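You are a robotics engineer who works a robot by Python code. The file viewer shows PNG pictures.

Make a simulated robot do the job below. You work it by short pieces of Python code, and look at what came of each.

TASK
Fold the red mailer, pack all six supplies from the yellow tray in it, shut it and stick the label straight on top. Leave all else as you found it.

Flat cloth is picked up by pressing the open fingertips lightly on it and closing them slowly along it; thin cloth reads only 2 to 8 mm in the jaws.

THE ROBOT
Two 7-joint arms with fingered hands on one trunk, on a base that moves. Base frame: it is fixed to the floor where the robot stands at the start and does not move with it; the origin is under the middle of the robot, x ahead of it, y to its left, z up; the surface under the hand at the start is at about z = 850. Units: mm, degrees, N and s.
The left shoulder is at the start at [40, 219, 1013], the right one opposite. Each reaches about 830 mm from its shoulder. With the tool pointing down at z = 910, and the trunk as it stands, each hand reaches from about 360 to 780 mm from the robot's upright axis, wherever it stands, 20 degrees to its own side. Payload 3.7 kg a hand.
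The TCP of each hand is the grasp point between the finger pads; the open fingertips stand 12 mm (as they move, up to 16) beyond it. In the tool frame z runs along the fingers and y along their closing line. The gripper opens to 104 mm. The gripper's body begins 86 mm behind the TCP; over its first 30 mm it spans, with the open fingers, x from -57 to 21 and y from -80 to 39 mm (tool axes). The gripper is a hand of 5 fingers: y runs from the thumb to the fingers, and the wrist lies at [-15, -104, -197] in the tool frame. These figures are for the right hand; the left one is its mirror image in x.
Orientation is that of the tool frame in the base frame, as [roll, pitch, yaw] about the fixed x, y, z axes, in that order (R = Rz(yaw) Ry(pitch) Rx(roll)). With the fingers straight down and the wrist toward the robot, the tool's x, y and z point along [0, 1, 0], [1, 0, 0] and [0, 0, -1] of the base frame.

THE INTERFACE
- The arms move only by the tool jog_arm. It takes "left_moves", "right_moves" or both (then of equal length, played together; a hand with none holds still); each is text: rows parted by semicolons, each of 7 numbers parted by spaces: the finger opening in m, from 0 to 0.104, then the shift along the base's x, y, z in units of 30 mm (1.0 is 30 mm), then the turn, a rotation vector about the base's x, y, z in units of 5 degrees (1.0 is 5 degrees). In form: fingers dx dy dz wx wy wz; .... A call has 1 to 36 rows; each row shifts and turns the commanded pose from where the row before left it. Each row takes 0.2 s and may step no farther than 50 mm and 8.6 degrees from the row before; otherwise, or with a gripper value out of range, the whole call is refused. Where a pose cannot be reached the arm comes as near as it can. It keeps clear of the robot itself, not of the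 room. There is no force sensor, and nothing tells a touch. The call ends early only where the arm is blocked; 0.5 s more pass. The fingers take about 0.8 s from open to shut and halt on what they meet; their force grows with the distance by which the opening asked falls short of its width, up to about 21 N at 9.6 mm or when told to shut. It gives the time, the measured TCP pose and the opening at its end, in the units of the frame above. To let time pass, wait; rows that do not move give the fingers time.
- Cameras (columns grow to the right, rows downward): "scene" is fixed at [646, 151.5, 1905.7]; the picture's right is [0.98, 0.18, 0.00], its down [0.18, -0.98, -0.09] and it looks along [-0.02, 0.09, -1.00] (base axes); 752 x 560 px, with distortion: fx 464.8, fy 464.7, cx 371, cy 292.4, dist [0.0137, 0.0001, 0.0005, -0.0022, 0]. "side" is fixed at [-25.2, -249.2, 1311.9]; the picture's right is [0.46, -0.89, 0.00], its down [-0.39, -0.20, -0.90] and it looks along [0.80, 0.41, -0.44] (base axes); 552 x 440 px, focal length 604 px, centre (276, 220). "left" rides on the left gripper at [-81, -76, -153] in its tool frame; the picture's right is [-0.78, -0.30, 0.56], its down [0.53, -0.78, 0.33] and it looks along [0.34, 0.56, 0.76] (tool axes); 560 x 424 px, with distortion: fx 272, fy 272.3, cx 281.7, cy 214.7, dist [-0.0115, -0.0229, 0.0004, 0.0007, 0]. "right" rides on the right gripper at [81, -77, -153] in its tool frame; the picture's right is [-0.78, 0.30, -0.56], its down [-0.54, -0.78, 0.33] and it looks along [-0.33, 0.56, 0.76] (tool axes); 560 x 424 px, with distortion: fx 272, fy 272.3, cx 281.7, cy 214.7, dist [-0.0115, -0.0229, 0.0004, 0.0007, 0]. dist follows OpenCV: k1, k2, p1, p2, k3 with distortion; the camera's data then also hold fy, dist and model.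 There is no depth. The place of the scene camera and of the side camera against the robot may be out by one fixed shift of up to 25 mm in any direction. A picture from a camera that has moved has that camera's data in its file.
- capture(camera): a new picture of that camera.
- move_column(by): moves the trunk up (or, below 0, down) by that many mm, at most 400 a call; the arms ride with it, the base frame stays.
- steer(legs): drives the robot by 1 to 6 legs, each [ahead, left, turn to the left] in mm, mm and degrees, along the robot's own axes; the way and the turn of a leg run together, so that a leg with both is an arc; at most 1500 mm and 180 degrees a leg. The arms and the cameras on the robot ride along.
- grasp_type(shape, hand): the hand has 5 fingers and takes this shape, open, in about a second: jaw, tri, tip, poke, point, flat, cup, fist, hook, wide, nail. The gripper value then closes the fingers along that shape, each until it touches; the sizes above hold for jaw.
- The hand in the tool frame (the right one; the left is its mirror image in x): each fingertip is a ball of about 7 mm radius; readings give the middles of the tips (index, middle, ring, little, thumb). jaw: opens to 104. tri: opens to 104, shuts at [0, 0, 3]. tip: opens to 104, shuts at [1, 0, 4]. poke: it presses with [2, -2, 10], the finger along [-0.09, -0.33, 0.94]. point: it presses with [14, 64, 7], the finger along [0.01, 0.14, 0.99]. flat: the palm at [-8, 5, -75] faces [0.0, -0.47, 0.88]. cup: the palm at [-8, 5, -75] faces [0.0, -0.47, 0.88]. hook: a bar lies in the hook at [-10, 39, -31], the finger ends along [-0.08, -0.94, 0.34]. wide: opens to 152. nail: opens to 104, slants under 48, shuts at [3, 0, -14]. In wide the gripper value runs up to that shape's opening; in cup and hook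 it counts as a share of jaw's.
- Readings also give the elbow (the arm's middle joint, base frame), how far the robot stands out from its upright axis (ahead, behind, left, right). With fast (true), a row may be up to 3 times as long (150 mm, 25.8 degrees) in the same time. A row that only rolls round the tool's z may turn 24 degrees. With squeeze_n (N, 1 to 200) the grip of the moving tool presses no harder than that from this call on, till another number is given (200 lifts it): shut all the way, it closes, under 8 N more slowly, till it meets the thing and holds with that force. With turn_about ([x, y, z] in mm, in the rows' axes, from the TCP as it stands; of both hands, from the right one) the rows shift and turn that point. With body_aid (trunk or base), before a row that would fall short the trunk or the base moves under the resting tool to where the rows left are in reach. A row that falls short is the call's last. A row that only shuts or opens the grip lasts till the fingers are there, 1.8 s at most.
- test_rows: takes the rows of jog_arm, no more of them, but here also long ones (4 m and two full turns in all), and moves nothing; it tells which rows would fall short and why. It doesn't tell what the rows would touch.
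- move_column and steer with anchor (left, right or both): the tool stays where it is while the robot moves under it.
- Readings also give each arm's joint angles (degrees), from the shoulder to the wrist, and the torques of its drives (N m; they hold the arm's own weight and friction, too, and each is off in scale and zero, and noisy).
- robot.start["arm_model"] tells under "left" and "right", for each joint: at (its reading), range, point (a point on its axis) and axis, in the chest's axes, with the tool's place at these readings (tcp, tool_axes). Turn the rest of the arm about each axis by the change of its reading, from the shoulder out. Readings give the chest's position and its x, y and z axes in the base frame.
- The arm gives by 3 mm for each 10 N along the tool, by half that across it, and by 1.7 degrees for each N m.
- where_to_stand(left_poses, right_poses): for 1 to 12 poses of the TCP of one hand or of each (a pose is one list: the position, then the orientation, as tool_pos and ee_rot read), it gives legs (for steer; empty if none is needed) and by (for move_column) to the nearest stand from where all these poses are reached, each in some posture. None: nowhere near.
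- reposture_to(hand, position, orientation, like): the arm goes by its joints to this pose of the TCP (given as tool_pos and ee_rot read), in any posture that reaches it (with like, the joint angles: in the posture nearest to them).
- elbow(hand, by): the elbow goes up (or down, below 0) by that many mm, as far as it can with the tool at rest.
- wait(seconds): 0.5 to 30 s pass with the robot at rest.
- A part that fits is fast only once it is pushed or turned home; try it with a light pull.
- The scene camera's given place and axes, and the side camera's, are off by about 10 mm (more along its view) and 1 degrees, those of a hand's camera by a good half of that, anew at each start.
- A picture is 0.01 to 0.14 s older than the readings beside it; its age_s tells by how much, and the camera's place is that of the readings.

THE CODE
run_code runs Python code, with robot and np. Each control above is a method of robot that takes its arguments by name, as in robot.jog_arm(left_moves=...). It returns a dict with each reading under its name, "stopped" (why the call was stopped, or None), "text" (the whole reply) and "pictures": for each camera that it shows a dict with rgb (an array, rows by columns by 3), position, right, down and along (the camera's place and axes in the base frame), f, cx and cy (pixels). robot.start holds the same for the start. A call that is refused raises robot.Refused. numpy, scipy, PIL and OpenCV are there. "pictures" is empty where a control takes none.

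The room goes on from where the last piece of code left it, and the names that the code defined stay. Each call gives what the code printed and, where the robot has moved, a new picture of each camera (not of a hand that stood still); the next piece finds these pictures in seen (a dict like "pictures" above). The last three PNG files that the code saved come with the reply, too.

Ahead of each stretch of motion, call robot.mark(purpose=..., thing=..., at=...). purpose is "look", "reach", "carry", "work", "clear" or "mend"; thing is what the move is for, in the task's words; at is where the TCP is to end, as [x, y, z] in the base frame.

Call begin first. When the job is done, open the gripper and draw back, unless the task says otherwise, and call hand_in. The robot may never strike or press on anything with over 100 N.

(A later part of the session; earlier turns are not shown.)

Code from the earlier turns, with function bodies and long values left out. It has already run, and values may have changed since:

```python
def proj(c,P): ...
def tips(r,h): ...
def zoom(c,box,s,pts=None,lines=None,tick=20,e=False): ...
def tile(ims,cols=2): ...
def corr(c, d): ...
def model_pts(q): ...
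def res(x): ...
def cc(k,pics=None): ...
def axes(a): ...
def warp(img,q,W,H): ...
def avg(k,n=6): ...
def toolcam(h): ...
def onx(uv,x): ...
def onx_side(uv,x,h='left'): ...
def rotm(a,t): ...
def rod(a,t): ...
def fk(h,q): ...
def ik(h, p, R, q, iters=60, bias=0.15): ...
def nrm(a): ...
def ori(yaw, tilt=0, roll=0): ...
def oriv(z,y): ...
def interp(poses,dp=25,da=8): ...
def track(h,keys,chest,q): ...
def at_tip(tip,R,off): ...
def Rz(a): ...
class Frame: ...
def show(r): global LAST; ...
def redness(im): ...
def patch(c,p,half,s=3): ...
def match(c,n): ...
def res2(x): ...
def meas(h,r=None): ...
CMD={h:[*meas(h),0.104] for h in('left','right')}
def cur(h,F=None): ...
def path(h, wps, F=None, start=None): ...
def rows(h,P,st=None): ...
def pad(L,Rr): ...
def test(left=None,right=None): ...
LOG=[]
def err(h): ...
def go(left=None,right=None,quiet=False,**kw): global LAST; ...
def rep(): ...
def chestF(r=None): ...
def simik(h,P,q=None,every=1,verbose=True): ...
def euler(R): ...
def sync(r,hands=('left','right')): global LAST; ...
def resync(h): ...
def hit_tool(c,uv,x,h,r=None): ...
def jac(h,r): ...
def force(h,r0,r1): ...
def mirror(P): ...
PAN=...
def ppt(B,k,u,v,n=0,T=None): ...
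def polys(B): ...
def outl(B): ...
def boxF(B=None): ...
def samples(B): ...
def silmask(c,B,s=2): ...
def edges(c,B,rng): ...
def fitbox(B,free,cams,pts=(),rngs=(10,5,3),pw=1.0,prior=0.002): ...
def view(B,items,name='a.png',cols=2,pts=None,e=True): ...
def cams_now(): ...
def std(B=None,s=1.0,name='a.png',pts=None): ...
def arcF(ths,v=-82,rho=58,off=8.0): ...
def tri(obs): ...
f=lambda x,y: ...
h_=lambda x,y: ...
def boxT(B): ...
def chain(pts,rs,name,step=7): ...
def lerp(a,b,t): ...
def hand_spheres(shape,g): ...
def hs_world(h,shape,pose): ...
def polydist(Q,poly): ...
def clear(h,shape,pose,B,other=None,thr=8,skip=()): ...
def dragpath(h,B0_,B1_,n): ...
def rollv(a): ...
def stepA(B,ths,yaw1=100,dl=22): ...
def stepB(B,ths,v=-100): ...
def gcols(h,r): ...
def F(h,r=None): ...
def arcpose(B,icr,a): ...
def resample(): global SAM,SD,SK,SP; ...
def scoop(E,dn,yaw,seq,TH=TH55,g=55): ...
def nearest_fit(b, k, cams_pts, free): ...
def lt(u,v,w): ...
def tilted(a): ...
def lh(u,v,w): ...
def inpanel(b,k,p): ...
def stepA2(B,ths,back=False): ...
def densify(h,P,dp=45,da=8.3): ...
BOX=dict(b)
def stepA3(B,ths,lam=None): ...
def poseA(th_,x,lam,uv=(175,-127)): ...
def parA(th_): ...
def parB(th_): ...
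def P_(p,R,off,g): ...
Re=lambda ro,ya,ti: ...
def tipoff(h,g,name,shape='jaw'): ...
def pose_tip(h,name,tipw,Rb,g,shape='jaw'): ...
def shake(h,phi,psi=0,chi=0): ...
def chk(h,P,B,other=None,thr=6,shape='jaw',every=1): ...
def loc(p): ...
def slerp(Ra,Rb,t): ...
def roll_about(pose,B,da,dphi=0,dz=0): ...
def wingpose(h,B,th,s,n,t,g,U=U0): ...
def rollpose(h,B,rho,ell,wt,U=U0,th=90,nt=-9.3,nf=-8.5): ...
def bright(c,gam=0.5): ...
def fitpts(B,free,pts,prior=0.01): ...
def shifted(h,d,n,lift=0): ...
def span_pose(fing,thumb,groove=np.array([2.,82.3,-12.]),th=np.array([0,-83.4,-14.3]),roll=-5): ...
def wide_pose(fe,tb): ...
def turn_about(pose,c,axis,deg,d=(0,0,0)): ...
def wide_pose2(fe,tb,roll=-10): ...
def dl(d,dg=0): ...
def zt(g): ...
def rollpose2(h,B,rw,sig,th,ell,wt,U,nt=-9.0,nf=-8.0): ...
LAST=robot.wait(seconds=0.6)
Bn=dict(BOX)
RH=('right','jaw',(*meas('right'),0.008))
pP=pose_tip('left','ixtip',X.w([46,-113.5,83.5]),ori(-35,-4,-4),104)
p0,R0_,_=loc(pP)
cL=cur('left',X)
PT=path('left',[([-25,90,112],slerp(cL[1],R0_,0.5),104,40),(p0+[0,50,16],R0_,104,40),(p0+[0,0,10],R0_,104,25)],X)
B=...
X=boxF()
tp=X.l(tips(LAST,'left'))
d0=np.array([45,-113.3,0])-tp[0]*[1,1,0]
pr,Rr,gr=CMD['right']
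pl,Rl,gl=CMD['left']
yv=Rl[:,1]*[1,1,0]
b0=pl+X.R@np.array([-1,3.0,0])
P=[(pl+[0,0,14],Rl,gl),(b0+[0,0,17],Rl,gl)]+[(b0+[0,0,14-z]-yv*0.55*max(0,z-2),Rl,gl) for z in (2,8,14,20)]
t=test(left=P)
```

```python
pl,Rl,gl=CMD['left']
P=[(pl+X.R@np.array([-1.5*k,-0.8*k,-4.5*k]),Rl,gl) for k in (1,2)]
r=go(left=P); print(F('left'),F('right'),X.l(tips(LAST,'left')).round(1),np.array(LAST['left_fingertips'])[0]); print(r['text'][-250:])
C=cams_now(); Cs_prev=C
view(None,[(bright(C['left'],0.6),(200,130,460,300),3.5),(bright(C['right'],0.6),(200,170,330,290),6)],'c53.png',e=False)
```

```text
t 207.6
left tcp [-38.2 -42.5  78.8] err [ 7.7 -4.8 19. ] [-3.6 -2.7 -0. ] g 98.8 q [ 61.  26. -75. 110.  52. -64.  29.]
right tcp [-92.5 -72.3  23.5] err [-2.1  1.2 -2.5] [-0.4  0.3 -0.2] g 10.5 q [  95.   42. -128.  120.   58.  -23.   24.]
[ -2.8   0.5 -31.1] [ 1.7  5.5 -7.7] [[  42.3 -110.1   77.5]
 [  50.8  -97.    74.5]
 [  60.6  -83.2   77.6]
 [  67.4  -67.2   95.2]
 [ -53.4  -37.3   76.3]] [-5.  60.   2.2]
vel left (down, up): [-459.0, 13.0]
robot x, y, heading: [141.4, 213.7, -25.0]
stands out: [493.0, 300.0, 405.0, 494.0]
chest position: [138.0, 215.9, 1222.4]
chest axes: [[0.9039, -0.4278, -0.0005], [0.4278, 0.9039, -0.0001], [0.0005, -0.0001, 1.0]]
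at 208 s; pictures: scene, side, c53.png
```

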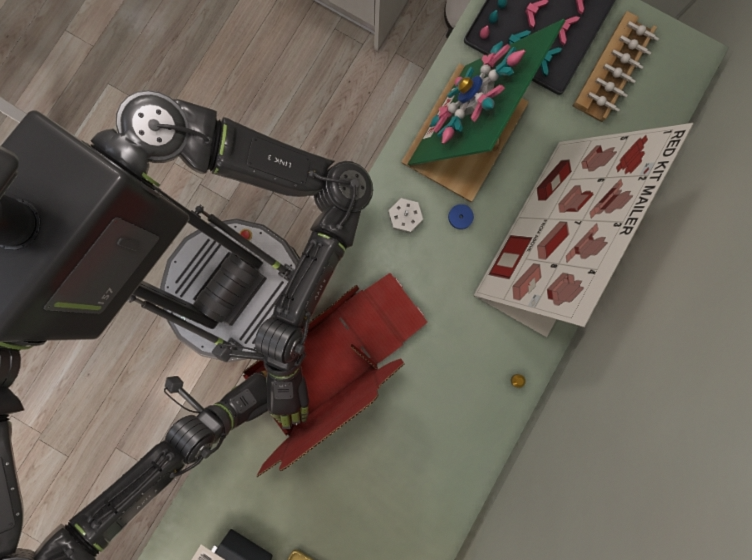

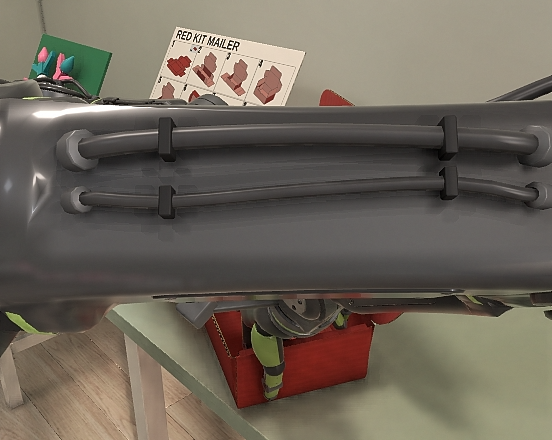

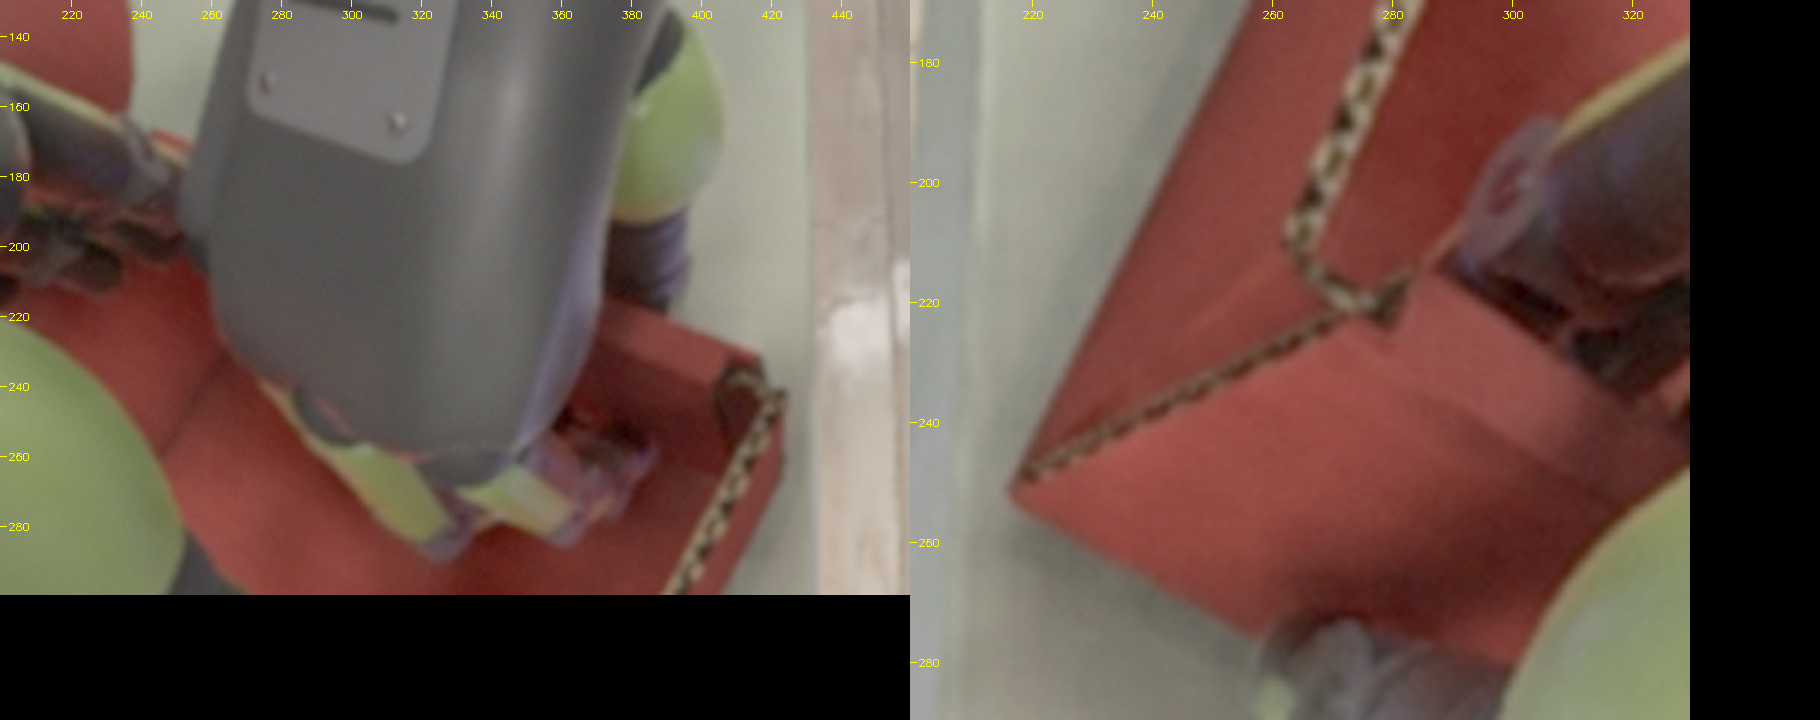

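```python
import inspect
print(BOX)
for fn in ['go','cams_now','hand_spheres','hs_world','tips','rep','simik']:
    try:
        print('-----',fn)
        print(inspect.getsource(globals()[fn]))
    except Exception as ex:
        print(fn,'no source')
for k,v in PAN.items(): print(k,v[0],np.array(v[1]).round(1).tolist(),v[2],v[3])
C=cams_now()
std(None if False else BOX,1.0,'c54.png')
view(None,[(C['right'],None,2.0),(C['left'],None,2.0)],'c54b.png',cols=1)
```

```text
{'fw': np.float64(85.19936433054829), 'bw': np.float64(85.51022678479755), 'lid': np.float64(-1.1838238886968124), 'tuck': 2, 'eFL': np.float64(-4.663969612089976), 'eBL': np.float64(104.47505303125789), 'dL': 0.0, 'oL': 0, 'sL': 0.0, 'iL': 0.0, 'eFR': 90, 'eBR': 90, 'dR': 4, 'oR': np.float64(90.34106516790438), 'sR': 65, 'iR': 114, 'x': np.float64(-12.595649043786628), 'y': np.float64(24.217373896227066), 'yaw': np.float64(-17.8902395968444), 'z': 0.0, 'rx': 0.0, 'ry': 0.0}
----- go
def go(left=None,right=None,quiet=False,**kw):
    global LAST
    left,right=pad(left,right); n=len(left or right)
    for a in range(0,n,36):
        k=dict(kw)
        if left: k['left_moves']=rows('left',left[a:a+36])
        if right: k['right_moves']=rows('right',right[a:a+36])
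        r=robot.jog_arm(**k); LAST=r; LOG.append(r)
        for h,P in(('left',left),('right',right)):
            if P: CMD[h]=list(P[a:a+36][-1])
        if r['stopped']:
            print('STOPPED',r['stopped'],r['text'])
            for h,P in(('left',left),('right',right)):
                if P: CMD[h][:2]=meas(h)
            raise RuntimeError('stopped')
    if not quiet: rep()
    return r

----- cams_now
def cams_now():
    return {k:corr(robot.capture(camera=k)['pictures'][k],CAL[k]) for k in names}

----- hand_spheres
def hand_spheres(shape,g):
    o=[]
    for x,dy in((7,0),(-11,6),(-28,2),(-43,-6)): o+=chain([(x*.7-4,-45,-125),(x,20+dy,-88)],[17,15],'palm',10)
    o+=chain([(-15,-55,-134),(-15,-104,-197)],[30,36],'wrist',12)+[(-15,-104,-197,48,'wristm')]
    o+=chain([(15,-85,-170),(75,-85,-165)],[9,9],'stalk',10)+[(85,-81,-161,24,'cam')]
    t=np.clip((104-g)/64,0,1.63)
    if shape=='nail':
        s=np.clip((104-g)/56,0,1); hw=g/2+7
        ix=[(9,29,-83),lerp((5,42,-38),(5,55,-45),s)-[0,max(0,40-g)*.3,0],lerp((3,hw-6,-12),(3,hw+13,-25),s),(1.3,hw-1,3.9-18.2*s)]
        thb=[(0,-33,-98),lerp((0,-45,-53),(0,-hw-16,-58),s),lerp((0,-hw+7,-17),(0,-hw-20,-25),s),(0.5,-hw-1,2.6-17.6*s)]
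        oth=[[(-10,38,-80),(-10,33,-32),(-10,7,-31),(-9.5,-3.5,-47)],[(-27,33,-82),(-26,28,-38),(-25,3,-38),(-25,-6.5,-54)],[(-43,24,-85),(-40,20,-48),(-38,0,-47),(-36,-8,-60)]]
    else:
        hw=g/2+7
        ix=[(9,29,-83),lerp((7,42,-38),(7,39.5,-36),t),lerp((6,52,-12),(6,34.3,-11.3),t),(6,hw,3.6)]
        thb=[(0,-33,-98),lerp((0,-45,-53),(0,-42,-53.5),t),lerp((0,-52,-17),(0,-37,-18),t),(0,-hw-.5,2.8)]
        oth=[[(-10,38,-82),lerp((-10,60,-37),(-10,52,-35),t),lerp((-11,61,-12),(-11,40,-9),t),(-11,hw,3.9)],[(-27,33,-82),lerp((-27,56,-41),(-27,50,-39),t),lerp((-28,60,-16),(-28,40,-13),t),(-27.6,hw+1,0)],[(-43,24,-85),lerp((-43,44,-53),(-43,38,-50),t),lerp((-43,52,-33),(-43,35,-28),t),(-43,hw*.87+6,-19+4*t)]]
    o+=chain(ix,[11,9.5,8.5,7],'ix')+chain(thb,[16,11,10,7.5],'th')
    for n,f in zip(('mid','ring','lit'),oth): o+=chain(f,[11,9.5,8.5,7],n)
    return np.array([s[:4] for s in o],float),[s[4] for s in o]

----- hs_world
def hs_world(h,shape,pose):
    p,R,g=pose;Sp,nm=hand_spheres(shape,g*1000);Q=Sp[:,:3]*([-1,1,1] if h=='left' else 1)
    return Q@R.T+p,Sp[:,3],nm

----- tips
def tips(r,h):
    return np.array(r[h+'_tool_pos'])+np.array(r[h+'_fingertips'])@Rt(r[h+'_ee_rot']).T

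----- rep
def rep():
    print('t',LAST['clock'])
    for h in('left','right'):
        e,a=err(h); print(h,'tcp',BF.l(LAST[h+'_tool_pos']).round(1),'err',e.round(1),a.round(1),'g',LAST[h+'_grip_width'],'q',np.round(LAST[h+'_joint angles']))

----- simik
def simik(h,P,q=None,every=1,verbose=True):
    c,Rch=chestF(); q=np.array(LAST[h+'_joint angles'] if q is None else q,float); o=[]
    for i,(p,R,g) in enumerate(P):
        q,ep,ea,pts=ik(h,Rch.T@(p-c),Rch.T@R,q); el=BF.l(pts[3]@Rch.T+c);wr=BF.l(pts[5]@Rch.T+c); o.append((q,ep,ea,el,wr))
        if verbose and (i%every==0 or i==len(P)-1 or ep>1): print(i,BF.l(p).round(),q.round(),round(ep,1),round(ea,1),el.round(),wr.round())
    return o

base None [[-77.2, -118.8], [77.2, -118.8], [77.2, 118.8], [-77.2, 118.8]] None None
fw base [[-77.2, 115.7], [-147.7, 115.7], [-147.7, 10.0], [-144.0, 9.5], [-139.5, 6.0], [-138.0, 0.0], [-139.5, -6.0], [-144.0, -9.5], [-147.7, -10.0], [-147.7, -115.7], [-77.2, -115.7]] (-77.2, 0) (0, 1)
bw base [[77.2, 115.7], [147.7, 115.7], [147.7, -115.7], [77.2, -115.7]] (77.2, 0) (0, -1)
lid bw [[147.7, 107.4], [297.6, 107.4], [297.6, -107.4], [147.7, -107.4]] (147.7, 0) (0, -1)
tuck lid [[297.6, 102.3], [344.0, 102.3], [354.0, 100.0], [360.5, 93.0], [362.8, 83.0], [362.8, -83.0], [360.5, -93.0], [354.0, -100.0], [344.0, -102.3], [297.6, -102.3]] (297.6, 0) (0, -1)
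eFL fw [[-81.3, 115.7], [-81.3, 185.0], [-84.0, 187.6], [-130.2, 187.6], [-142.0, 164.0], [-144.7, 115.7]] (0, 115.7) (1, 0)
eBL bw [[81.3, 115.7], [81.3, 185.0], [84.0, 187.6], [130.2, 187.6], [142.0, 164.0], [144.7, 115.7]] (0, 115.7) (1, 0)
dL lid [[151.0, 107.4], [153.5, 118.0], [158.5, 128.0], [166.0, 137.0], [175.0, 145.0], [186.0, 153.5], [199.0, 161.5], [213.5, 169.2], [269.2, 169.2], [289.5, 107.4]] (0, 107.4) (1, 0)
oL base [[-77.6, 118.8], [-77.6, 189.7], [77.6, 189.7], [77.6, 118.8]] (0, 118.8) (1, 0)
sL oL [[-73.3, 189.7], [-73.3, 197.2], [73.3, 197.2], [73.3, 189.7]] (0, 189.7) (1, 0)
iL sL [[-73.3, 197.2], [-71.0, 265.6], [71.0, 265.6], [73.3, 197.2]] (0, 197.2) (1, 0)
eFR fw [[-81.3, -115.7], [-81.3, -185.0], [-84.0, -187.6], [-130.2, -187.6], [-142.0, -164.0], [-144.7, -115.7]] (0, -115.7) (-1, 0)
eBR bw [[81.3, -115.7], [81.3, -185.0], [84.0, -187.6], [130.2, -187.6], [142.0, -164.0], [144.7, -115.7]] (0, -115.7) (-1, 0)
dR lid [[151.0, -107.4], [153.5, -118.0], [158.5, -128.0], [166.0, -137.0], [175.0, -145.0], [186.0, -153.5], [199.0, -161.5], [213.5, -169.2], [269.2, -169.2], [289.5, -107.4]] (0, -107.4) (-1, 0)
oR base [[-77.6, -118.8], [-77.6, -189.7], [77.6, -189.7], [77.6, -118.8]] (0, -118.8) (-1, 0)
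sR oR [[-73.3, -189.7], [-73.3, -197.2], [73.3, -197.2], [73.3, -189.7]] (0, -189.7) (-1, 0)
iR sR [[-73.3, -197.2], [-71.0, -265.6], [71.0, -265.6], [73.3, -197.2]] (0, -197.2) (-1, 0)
at 208 s; pictures: c54.png, c54b.png
```

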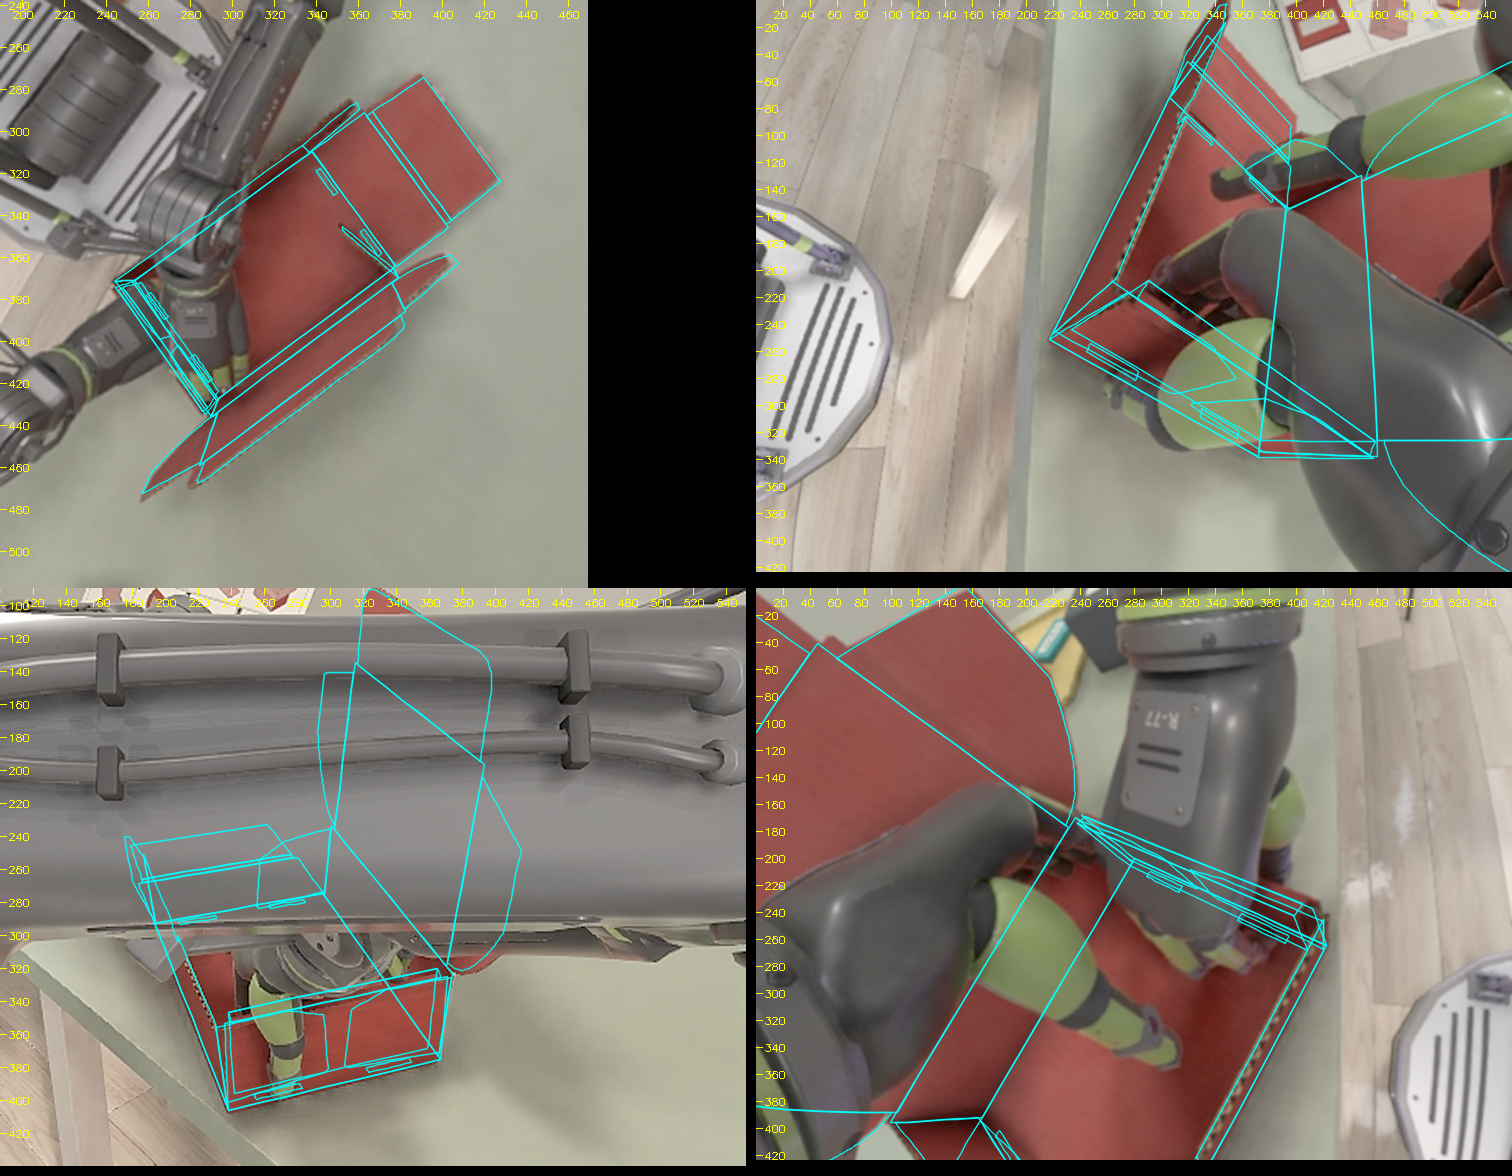

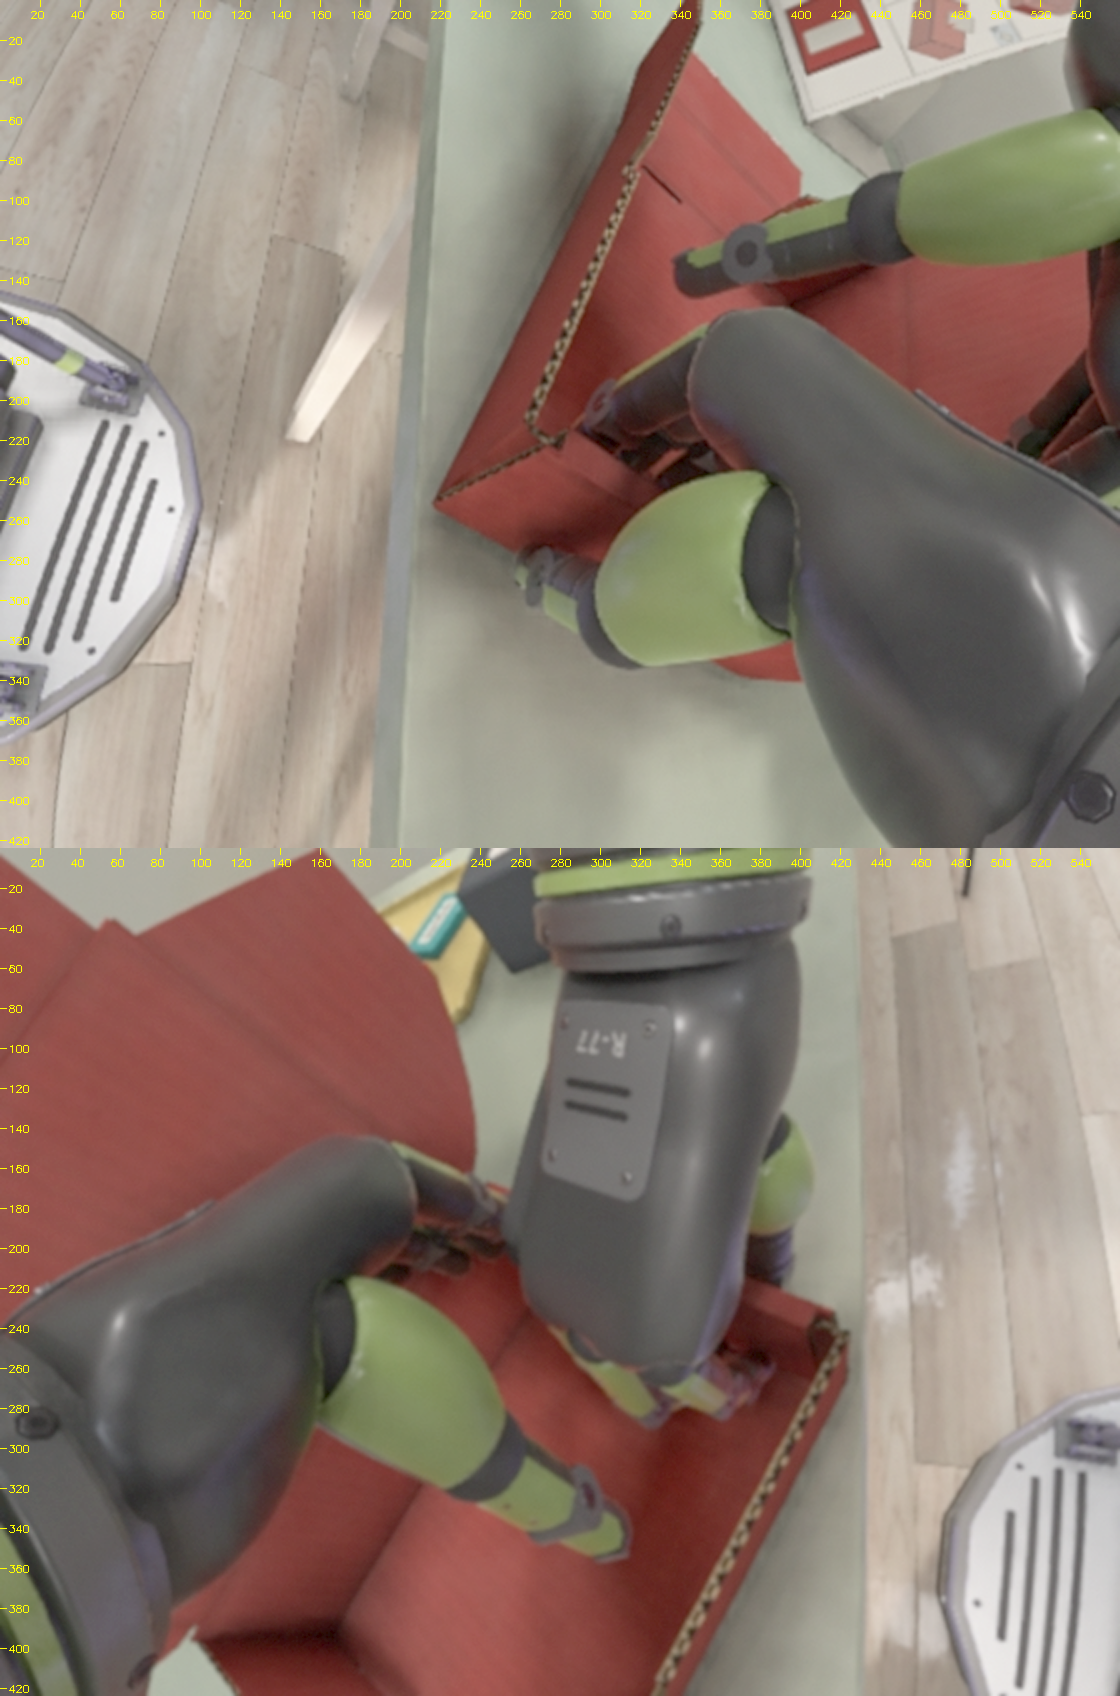

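```python
print(LAST['text'])
print(LAST.keys())
for r in LOG[-6:]:
    print(r['clock'], X.l(tips(r,'left')[0]).round(1), F('left',r), r['right_grip_width'], X.l(r['right_tool_pos']).round(1))
view(None,[(bright(C['left'],0.6) if False else C['left'],(330,190,450,310),8),(C['right'],(200,170,340,300),7)],'c55.png',cols=2)
print(X.l(tips(LAST,'right')).round(1))
print(cur('left',X), cur('right',X))
```

```text
clock: 207.6
left_tool_pos: [492.1, -1.7, 928.8]
left_ee_rot: [179.5, 4.0, 11.3]
left_grip_width: 98.8
left_shape: jaw
left_fingertips: [[-5.0, 60.0, 2.2], [10.8, 59.5, 4.1], [27.5, 59.6, -0.2], [43.2, 56.1, -19.0], [-0.4, -60.1, 2.0]]
left_joint angles: [60.9, 25.7, -75.3, 110.3, 51.9, -64.5, 29.2]
left_joint torques: [0.91, 3.59, -7.02, -1.58, 1.31, -3.9, -0.26]
left_elbow: [552.2, 395.4, 1082.9]
right_tool_pos: [430.3, -5.0, 873.5]
right_ee_rot: [-179.5, -0.1, 135.7]
right_grip_width: 10.5
right_shape: jaw
right_fingertips: [[6.5, 11.3, 4.1], [-10.0, 13.2, 3.4], [-26.4, 12.9, 0.1], [-43.3, 10.2, -12.5], [0.5, -10.0, 2.5]]
right_joint angles: [95.3, 41.7, -128.5, 120.5, 58.0, -22.9, 23.9]
right_joint torques: [8.53, -0.31, 3.25, 2.19, 0.11, 1.05, 0.15]
right_elbow: [220.5, -286.7, 1232.5]
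left joints allow a turn about the tool's z of: [180.0, -100.0]
trunk travel left (down, up): [-459.0, 13.0]
robot x, y, heading: [141.4, 213.7, -25.0]
stands out: [493.0, 300.0, 405.0, 494.0]
chest position: [138.0, 215.9, 1222.4]
chest axes: [[0.9039, -0.4278, -0.0005], [0.4278, 0.9039, -0.0001], [0.0005, -0.0001, 1.0]]
dict_keys(['stopped', 'text', 'clock', 'left_tool_pos', 'left_ee_rot', 'left_grip_width', 'left_shape', 'left_fingertips', 'left_joint angles', 'left_joint torques', 'left_elbow', 'right_tool_pos', 'right_ee_rot', 'right_grip_width', 'right_shape', 'right_fingertips', 'right_joint angles', 'right_joint torques', 'right_elbow', "left joints allow a turn about the tool's z of", 'trunk travel left (down, up)', 'robot x, y, heading', 'stands out', 'chest position', 'chest axes', 'pictures'])
198.4 [-23.1 146.1 117.6] [1.7 0.1 0.5] 16.9 [ -45.3 -116.3   24.4]
201.8 [  47.1 -110.3   95.3] [ 1.  -0.5  0.6] 11.1 [ -44.7 -117.5   24.3]
203.3 [  46.7 -120.    78.4] [  2.9   0.7 -11.9] 10.7 [ -44.7 -117.6   24.3]
204.0 [  47.  -120.5   78.5] [  3.5   0.3 -11.9] 11.3 [ -44.9 -117.4   24.4]
205.8 [  42.8 -107.6   79.1] [  0.2  -1.  -19.1] 11.8 [ -46.5 -116.3   23.7]
207.6 [  42.3 -110.1   77.5] [ -2.8   0.5 -31.1] 10.5 [ -46.4 -116.4   23.5]
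[[ -52.8 -105.    19.3]
 [ -36.2 -103.3   20. ]
 [ -19.8 -103.8   23.2]
 [  -3.  -106.6   35.8]
 [ -47.  -126.4   21.1]]
(array([-12.74, -69.21,  59.77]), array([[ 0.57,  0.82, -0.1 ],
       [ 0.82, -0.57, -0.02],
       [-0.07, -0.07, -1.  ]]), 104.0) (array([ -44.  , -116.82,   26.  ]), array([[-1.  ,  0.01,  0.  ],
       [ 0.01,  1.  ,  0.  ],
       [ 0.  ,  0.  , -1.  ]]), 0.0)
at 208 s; pictures: c55.png
```

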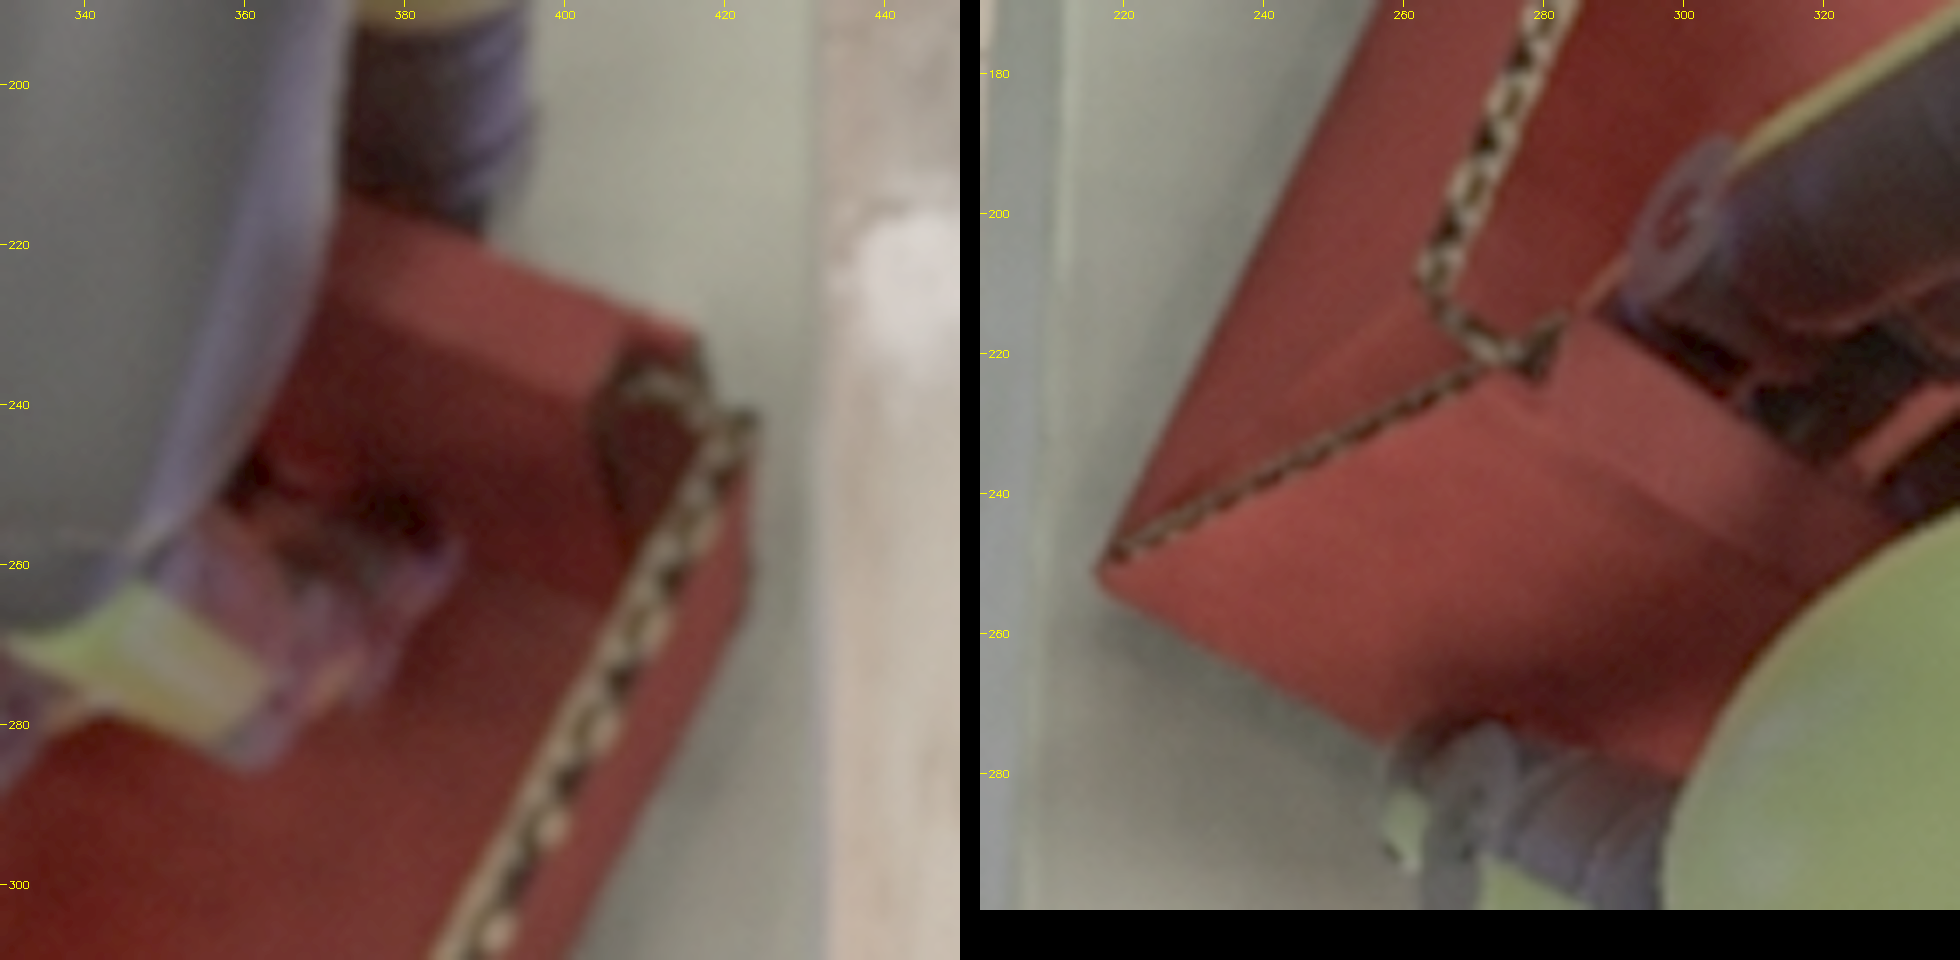

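```python
ks=set()
for r in LOG: ks|=set(r.keys())
print(ks-set(LAST.keys()))
heads=set()
for r in LOG:
    for l in r['text'].split('\n'): heads.add(l.split(':')[0][:60])
print(heads)
print(robot.start.keys())
b=dict(BOX); b['sR']=90;b['iR']=90
view(b,[(C['left'],(330,190,450,310),8),(C['right'],(200,170,340,300),7)],'c56.png',cols=2)
for n in (-1.5,):
    for nm,(k,u,v) in {'outer':('sR',-73.3,-189.7),'inner':('sR',-73.3,-197.2)}.items():
        for s in (65,80,90,100):
            b['sR']=s;b['iR']=180-s
            print(nm,s,proj(C['left'],ppt(b,k,u,v,n)).round(1),proj(C['right'],ppt(b,k,u,v,n)).round(1))
```

```text
{'stopped in row 5 (right hand)', "right joints allow a turn about the tool's z of"}
{'left_joint torques', 'right_shape', 'stands out', 'robot x, y, heading', 'right_tool_pos', 'chest position', 'chest axes', 'left_grip_width', 'right_joint angles', 'left_shape', "right joints allow a turn about the tool's z of", 'right_elbow', 'left_fingertips', 'clock', "left joints allow a turn about the tool's z of", 'right_fingertips', 'left_elbow', 'right_ee_rot', 'right_grip_width', 'trunk travel left (down, up)', 'left_tool_pos', 'right_joint torques', 'stopped in row 5 (right hand)', 'left_joint angles', 'left_ee_rot'}
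dict_keys(['stopped', 'text', 'clock', 'left_tool_pos', 'left_ee_rot', 'left_grip_width', 'left_shape', 'left_fingertips', 'left_joint angles', 'left_joint torques', 'left_elbow', 'right_tool_pos', 'right_ee_rot', 'right_grip_width', 'right_shape', 'right_fingertips', 'right_joint angles', 'right_joint torques', 'right_elbow', 'trunk travel left (down, up)', 'robot x, y, heading', 'stands out', 'chest position', 'chest axes', 'pictures', 'arm_model'])
outer 65 [404.5 231.8] [283.2 221.4]
outer 80 [404.1 232.3] [283.6 220.6]
outer 90 [403.9 232.7] [283.8 220.2]
outer 100 [403.7 233.1] [283.9 219.7]
inner 65 [398.1 240.7] [291.3 207.6]
inner 80 [397.8 243.1] [289.7 207.4]
inner 90 [397.8 244.3] [288.3 207.7]
inner 100 [398.1 245.2] [286.8 208.4]
at 208 s; pictures: c56.png
```

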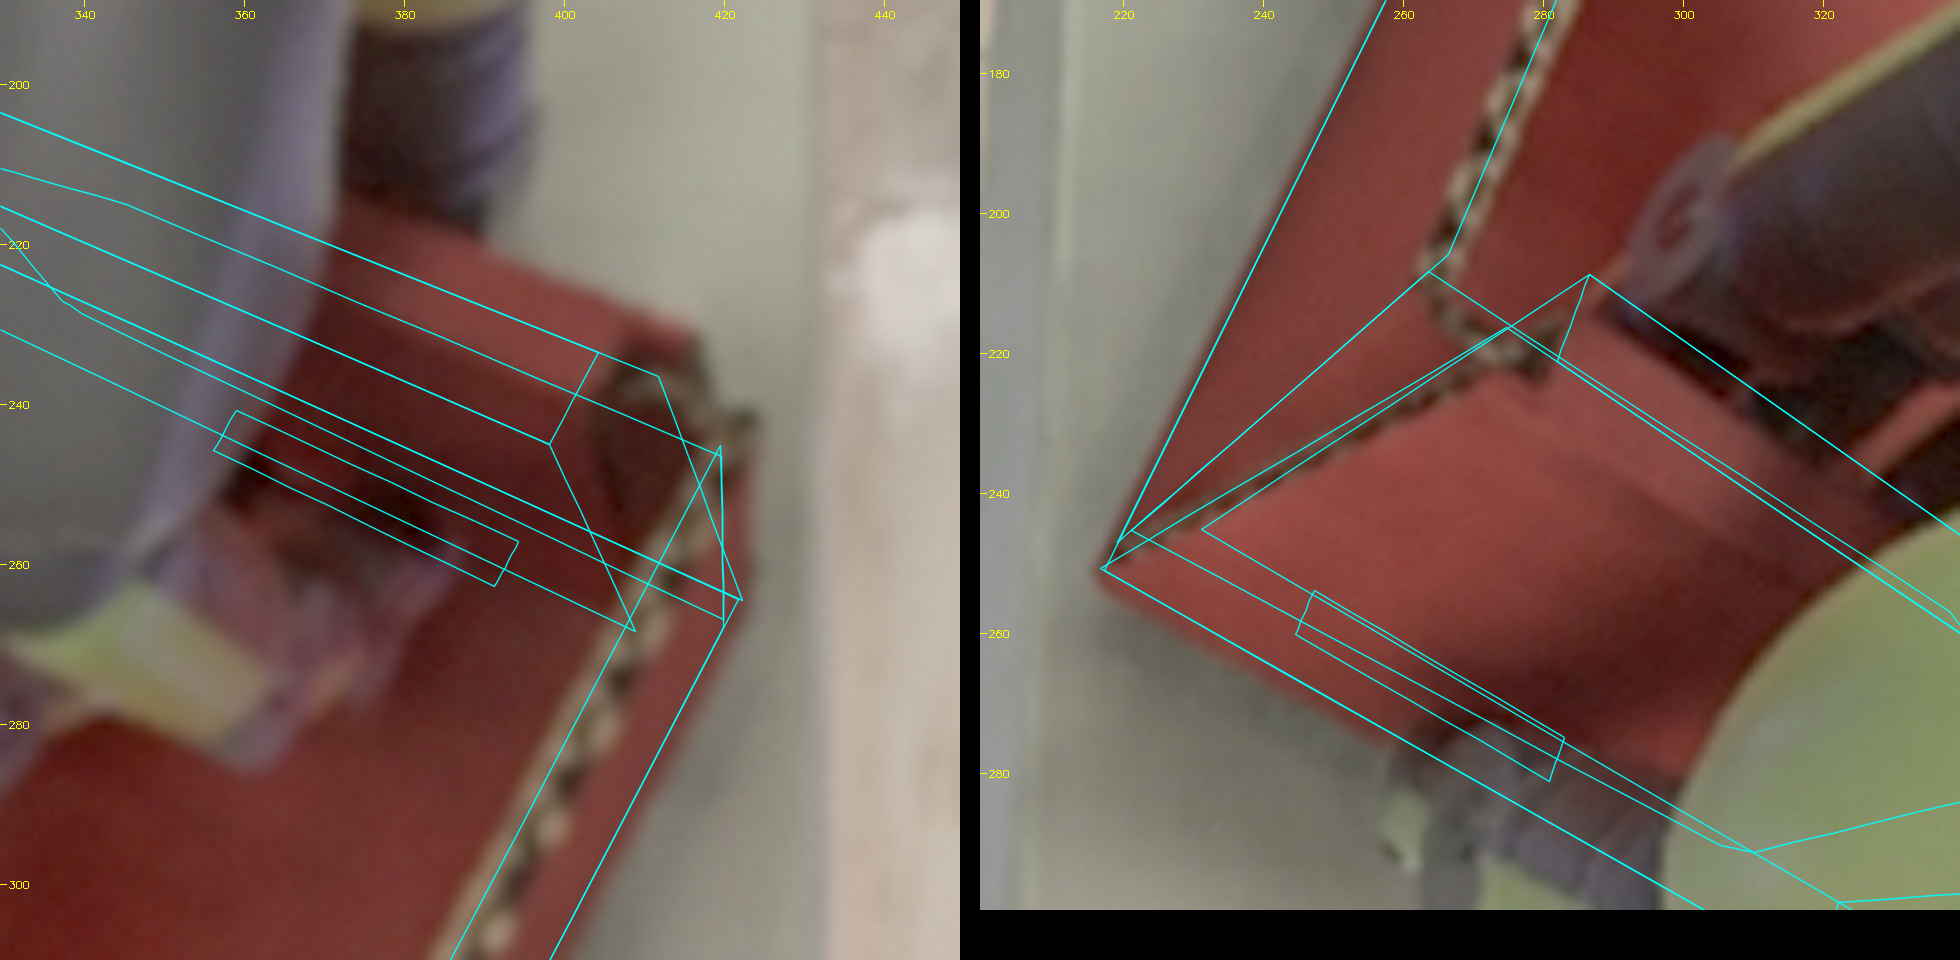

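```python
pl,Rl,gl=cur('left',X); pm=X.l(meas('left')[0])
print(pl,pm)
PL=path('left',[(pm+[0,0,2],Rl,104,12),(pm+[-2,8,28],Rl,104,16)],X)
pr,Rr,gr=cur('right',X); prm=X.l(meas('right')[0])
PR=[CMD['right']]*2+path('right',[(prm+[0,0.5,0.5],Rr,26,10)],X)*2
print(len(PL),len(PR))
robot.mark(purpose='work',thing='right side wall of the red mailer (check that its tabs hold)',at=[float(v) for v in PL[-1][0]])
r=go(left=PL,right=PR,squeeze_n=200)
r=robot.wait(seconds=0.5); LAST=r
C=cams_now()
print(X.l(tips(LAST,'right')).round(1))
view(None,[(C['left'],(230,140,450,330),4.5),(C['right'],(200,150,420,340),4.5)],'c57.png',cols=2)
```

```text
[-12.74 -69.21  59.77] [ -3.92 -71.37  78.8 ]
4 4
t 209.7
left tcp [-35.4 -34.6 107.8] err [ 2.3 -0.3  1. ] [ 0.1 -0.  -0.3] g 102.4 q [ 67.  25. -74. 110.  60. -71.  29.]
right tcp [-94.4 -69.2  22. ] err [-2.1  2.6 -2. ] [-0.3  0.2 -0.2] g 27.8 q [  94.   42. -127.  121.   56.  -24.   25.]
[[ -55.4  -94.9   18.2]
 [ -37.5  -94.2   18.5]
 [ -21.4  -94.5   22.3]
 [  -6.8  -92.    33.9]
 [ -49.4 -135.2   20.4]]
at 210 s; pictures: scene, right, left, side, c57.png
```

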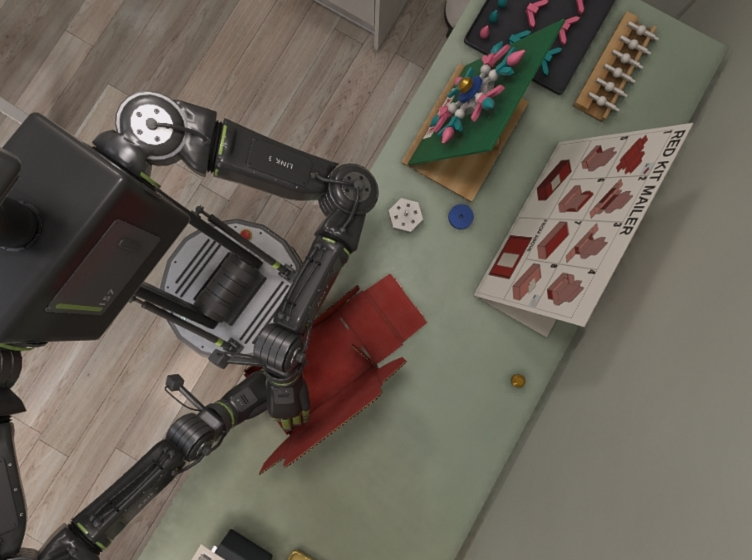

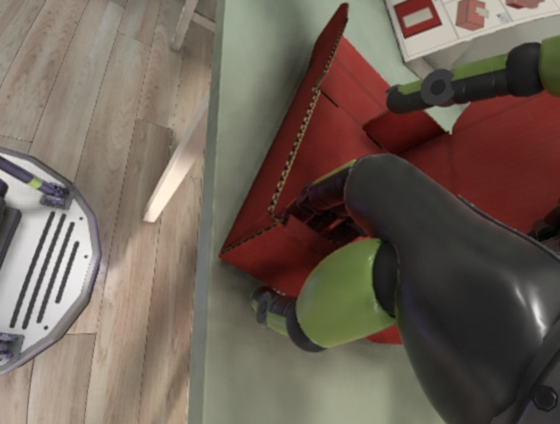

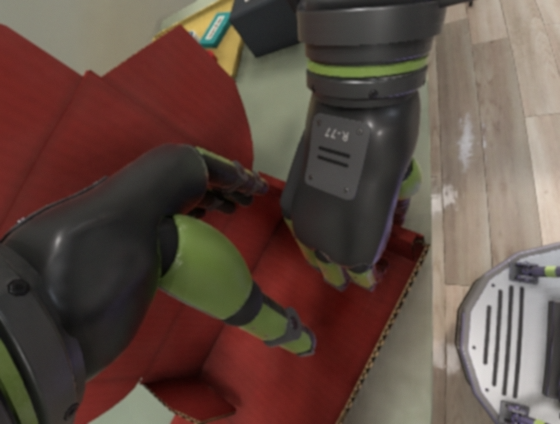

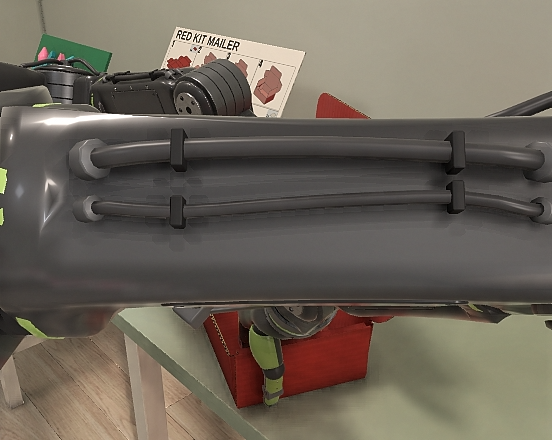

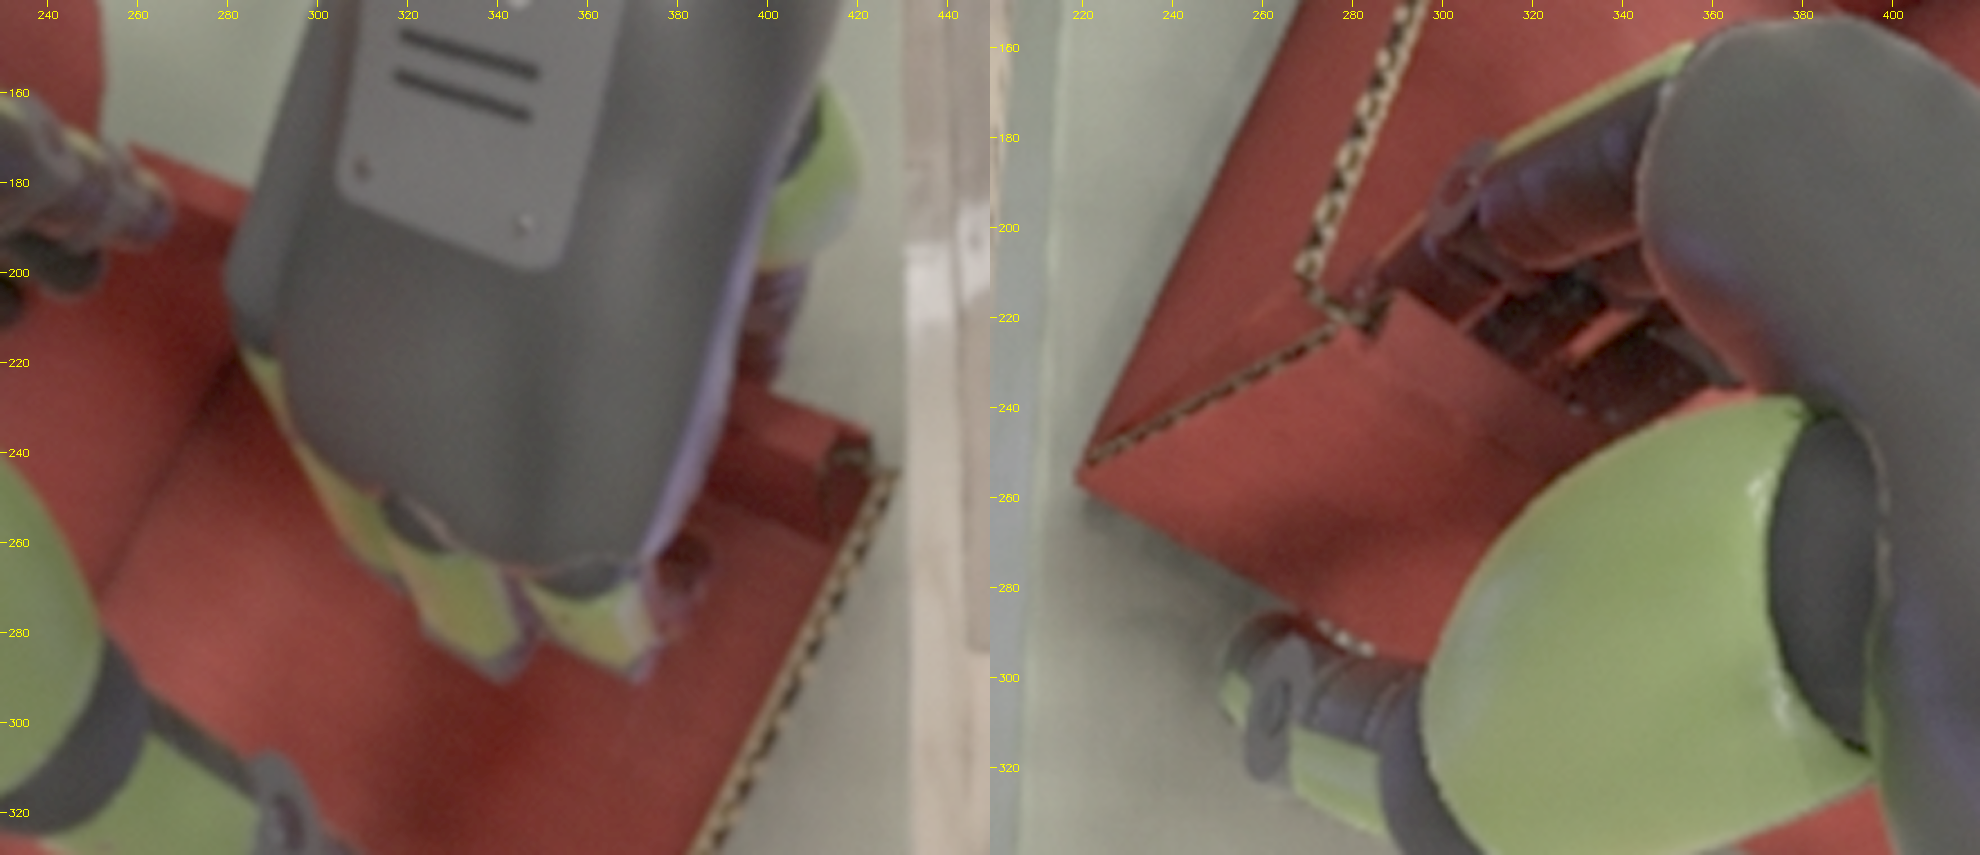

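```python
sync(LAST)
BOX['sR']=90;BOX['iR']=90
b=fitbox(BOX,['x','y','yaw','fw','bw','lid','eFL','eBL','oR'],[C['scene'],C['right'],C['left'],C['side']],rngs=(6,4,3))
std(b,1.0,'c58.png')
```

```text
{'x': (-14.7, 0.3), 'y': (24.8, 0.3), 'yaw': (-17.2, 0.1), 'fw': (85.7, 0.4), 'bw': (85.2, 0.4), 'lid': (-0.2, 0.5), 'eFL': (-4.9, 0.4), 'eBL': (109.5, 1.2), 'oR': (88.4, 0.4)} n [120, 60, 39, 69] med 0.41
at 210 s; pictures: c58.png
```

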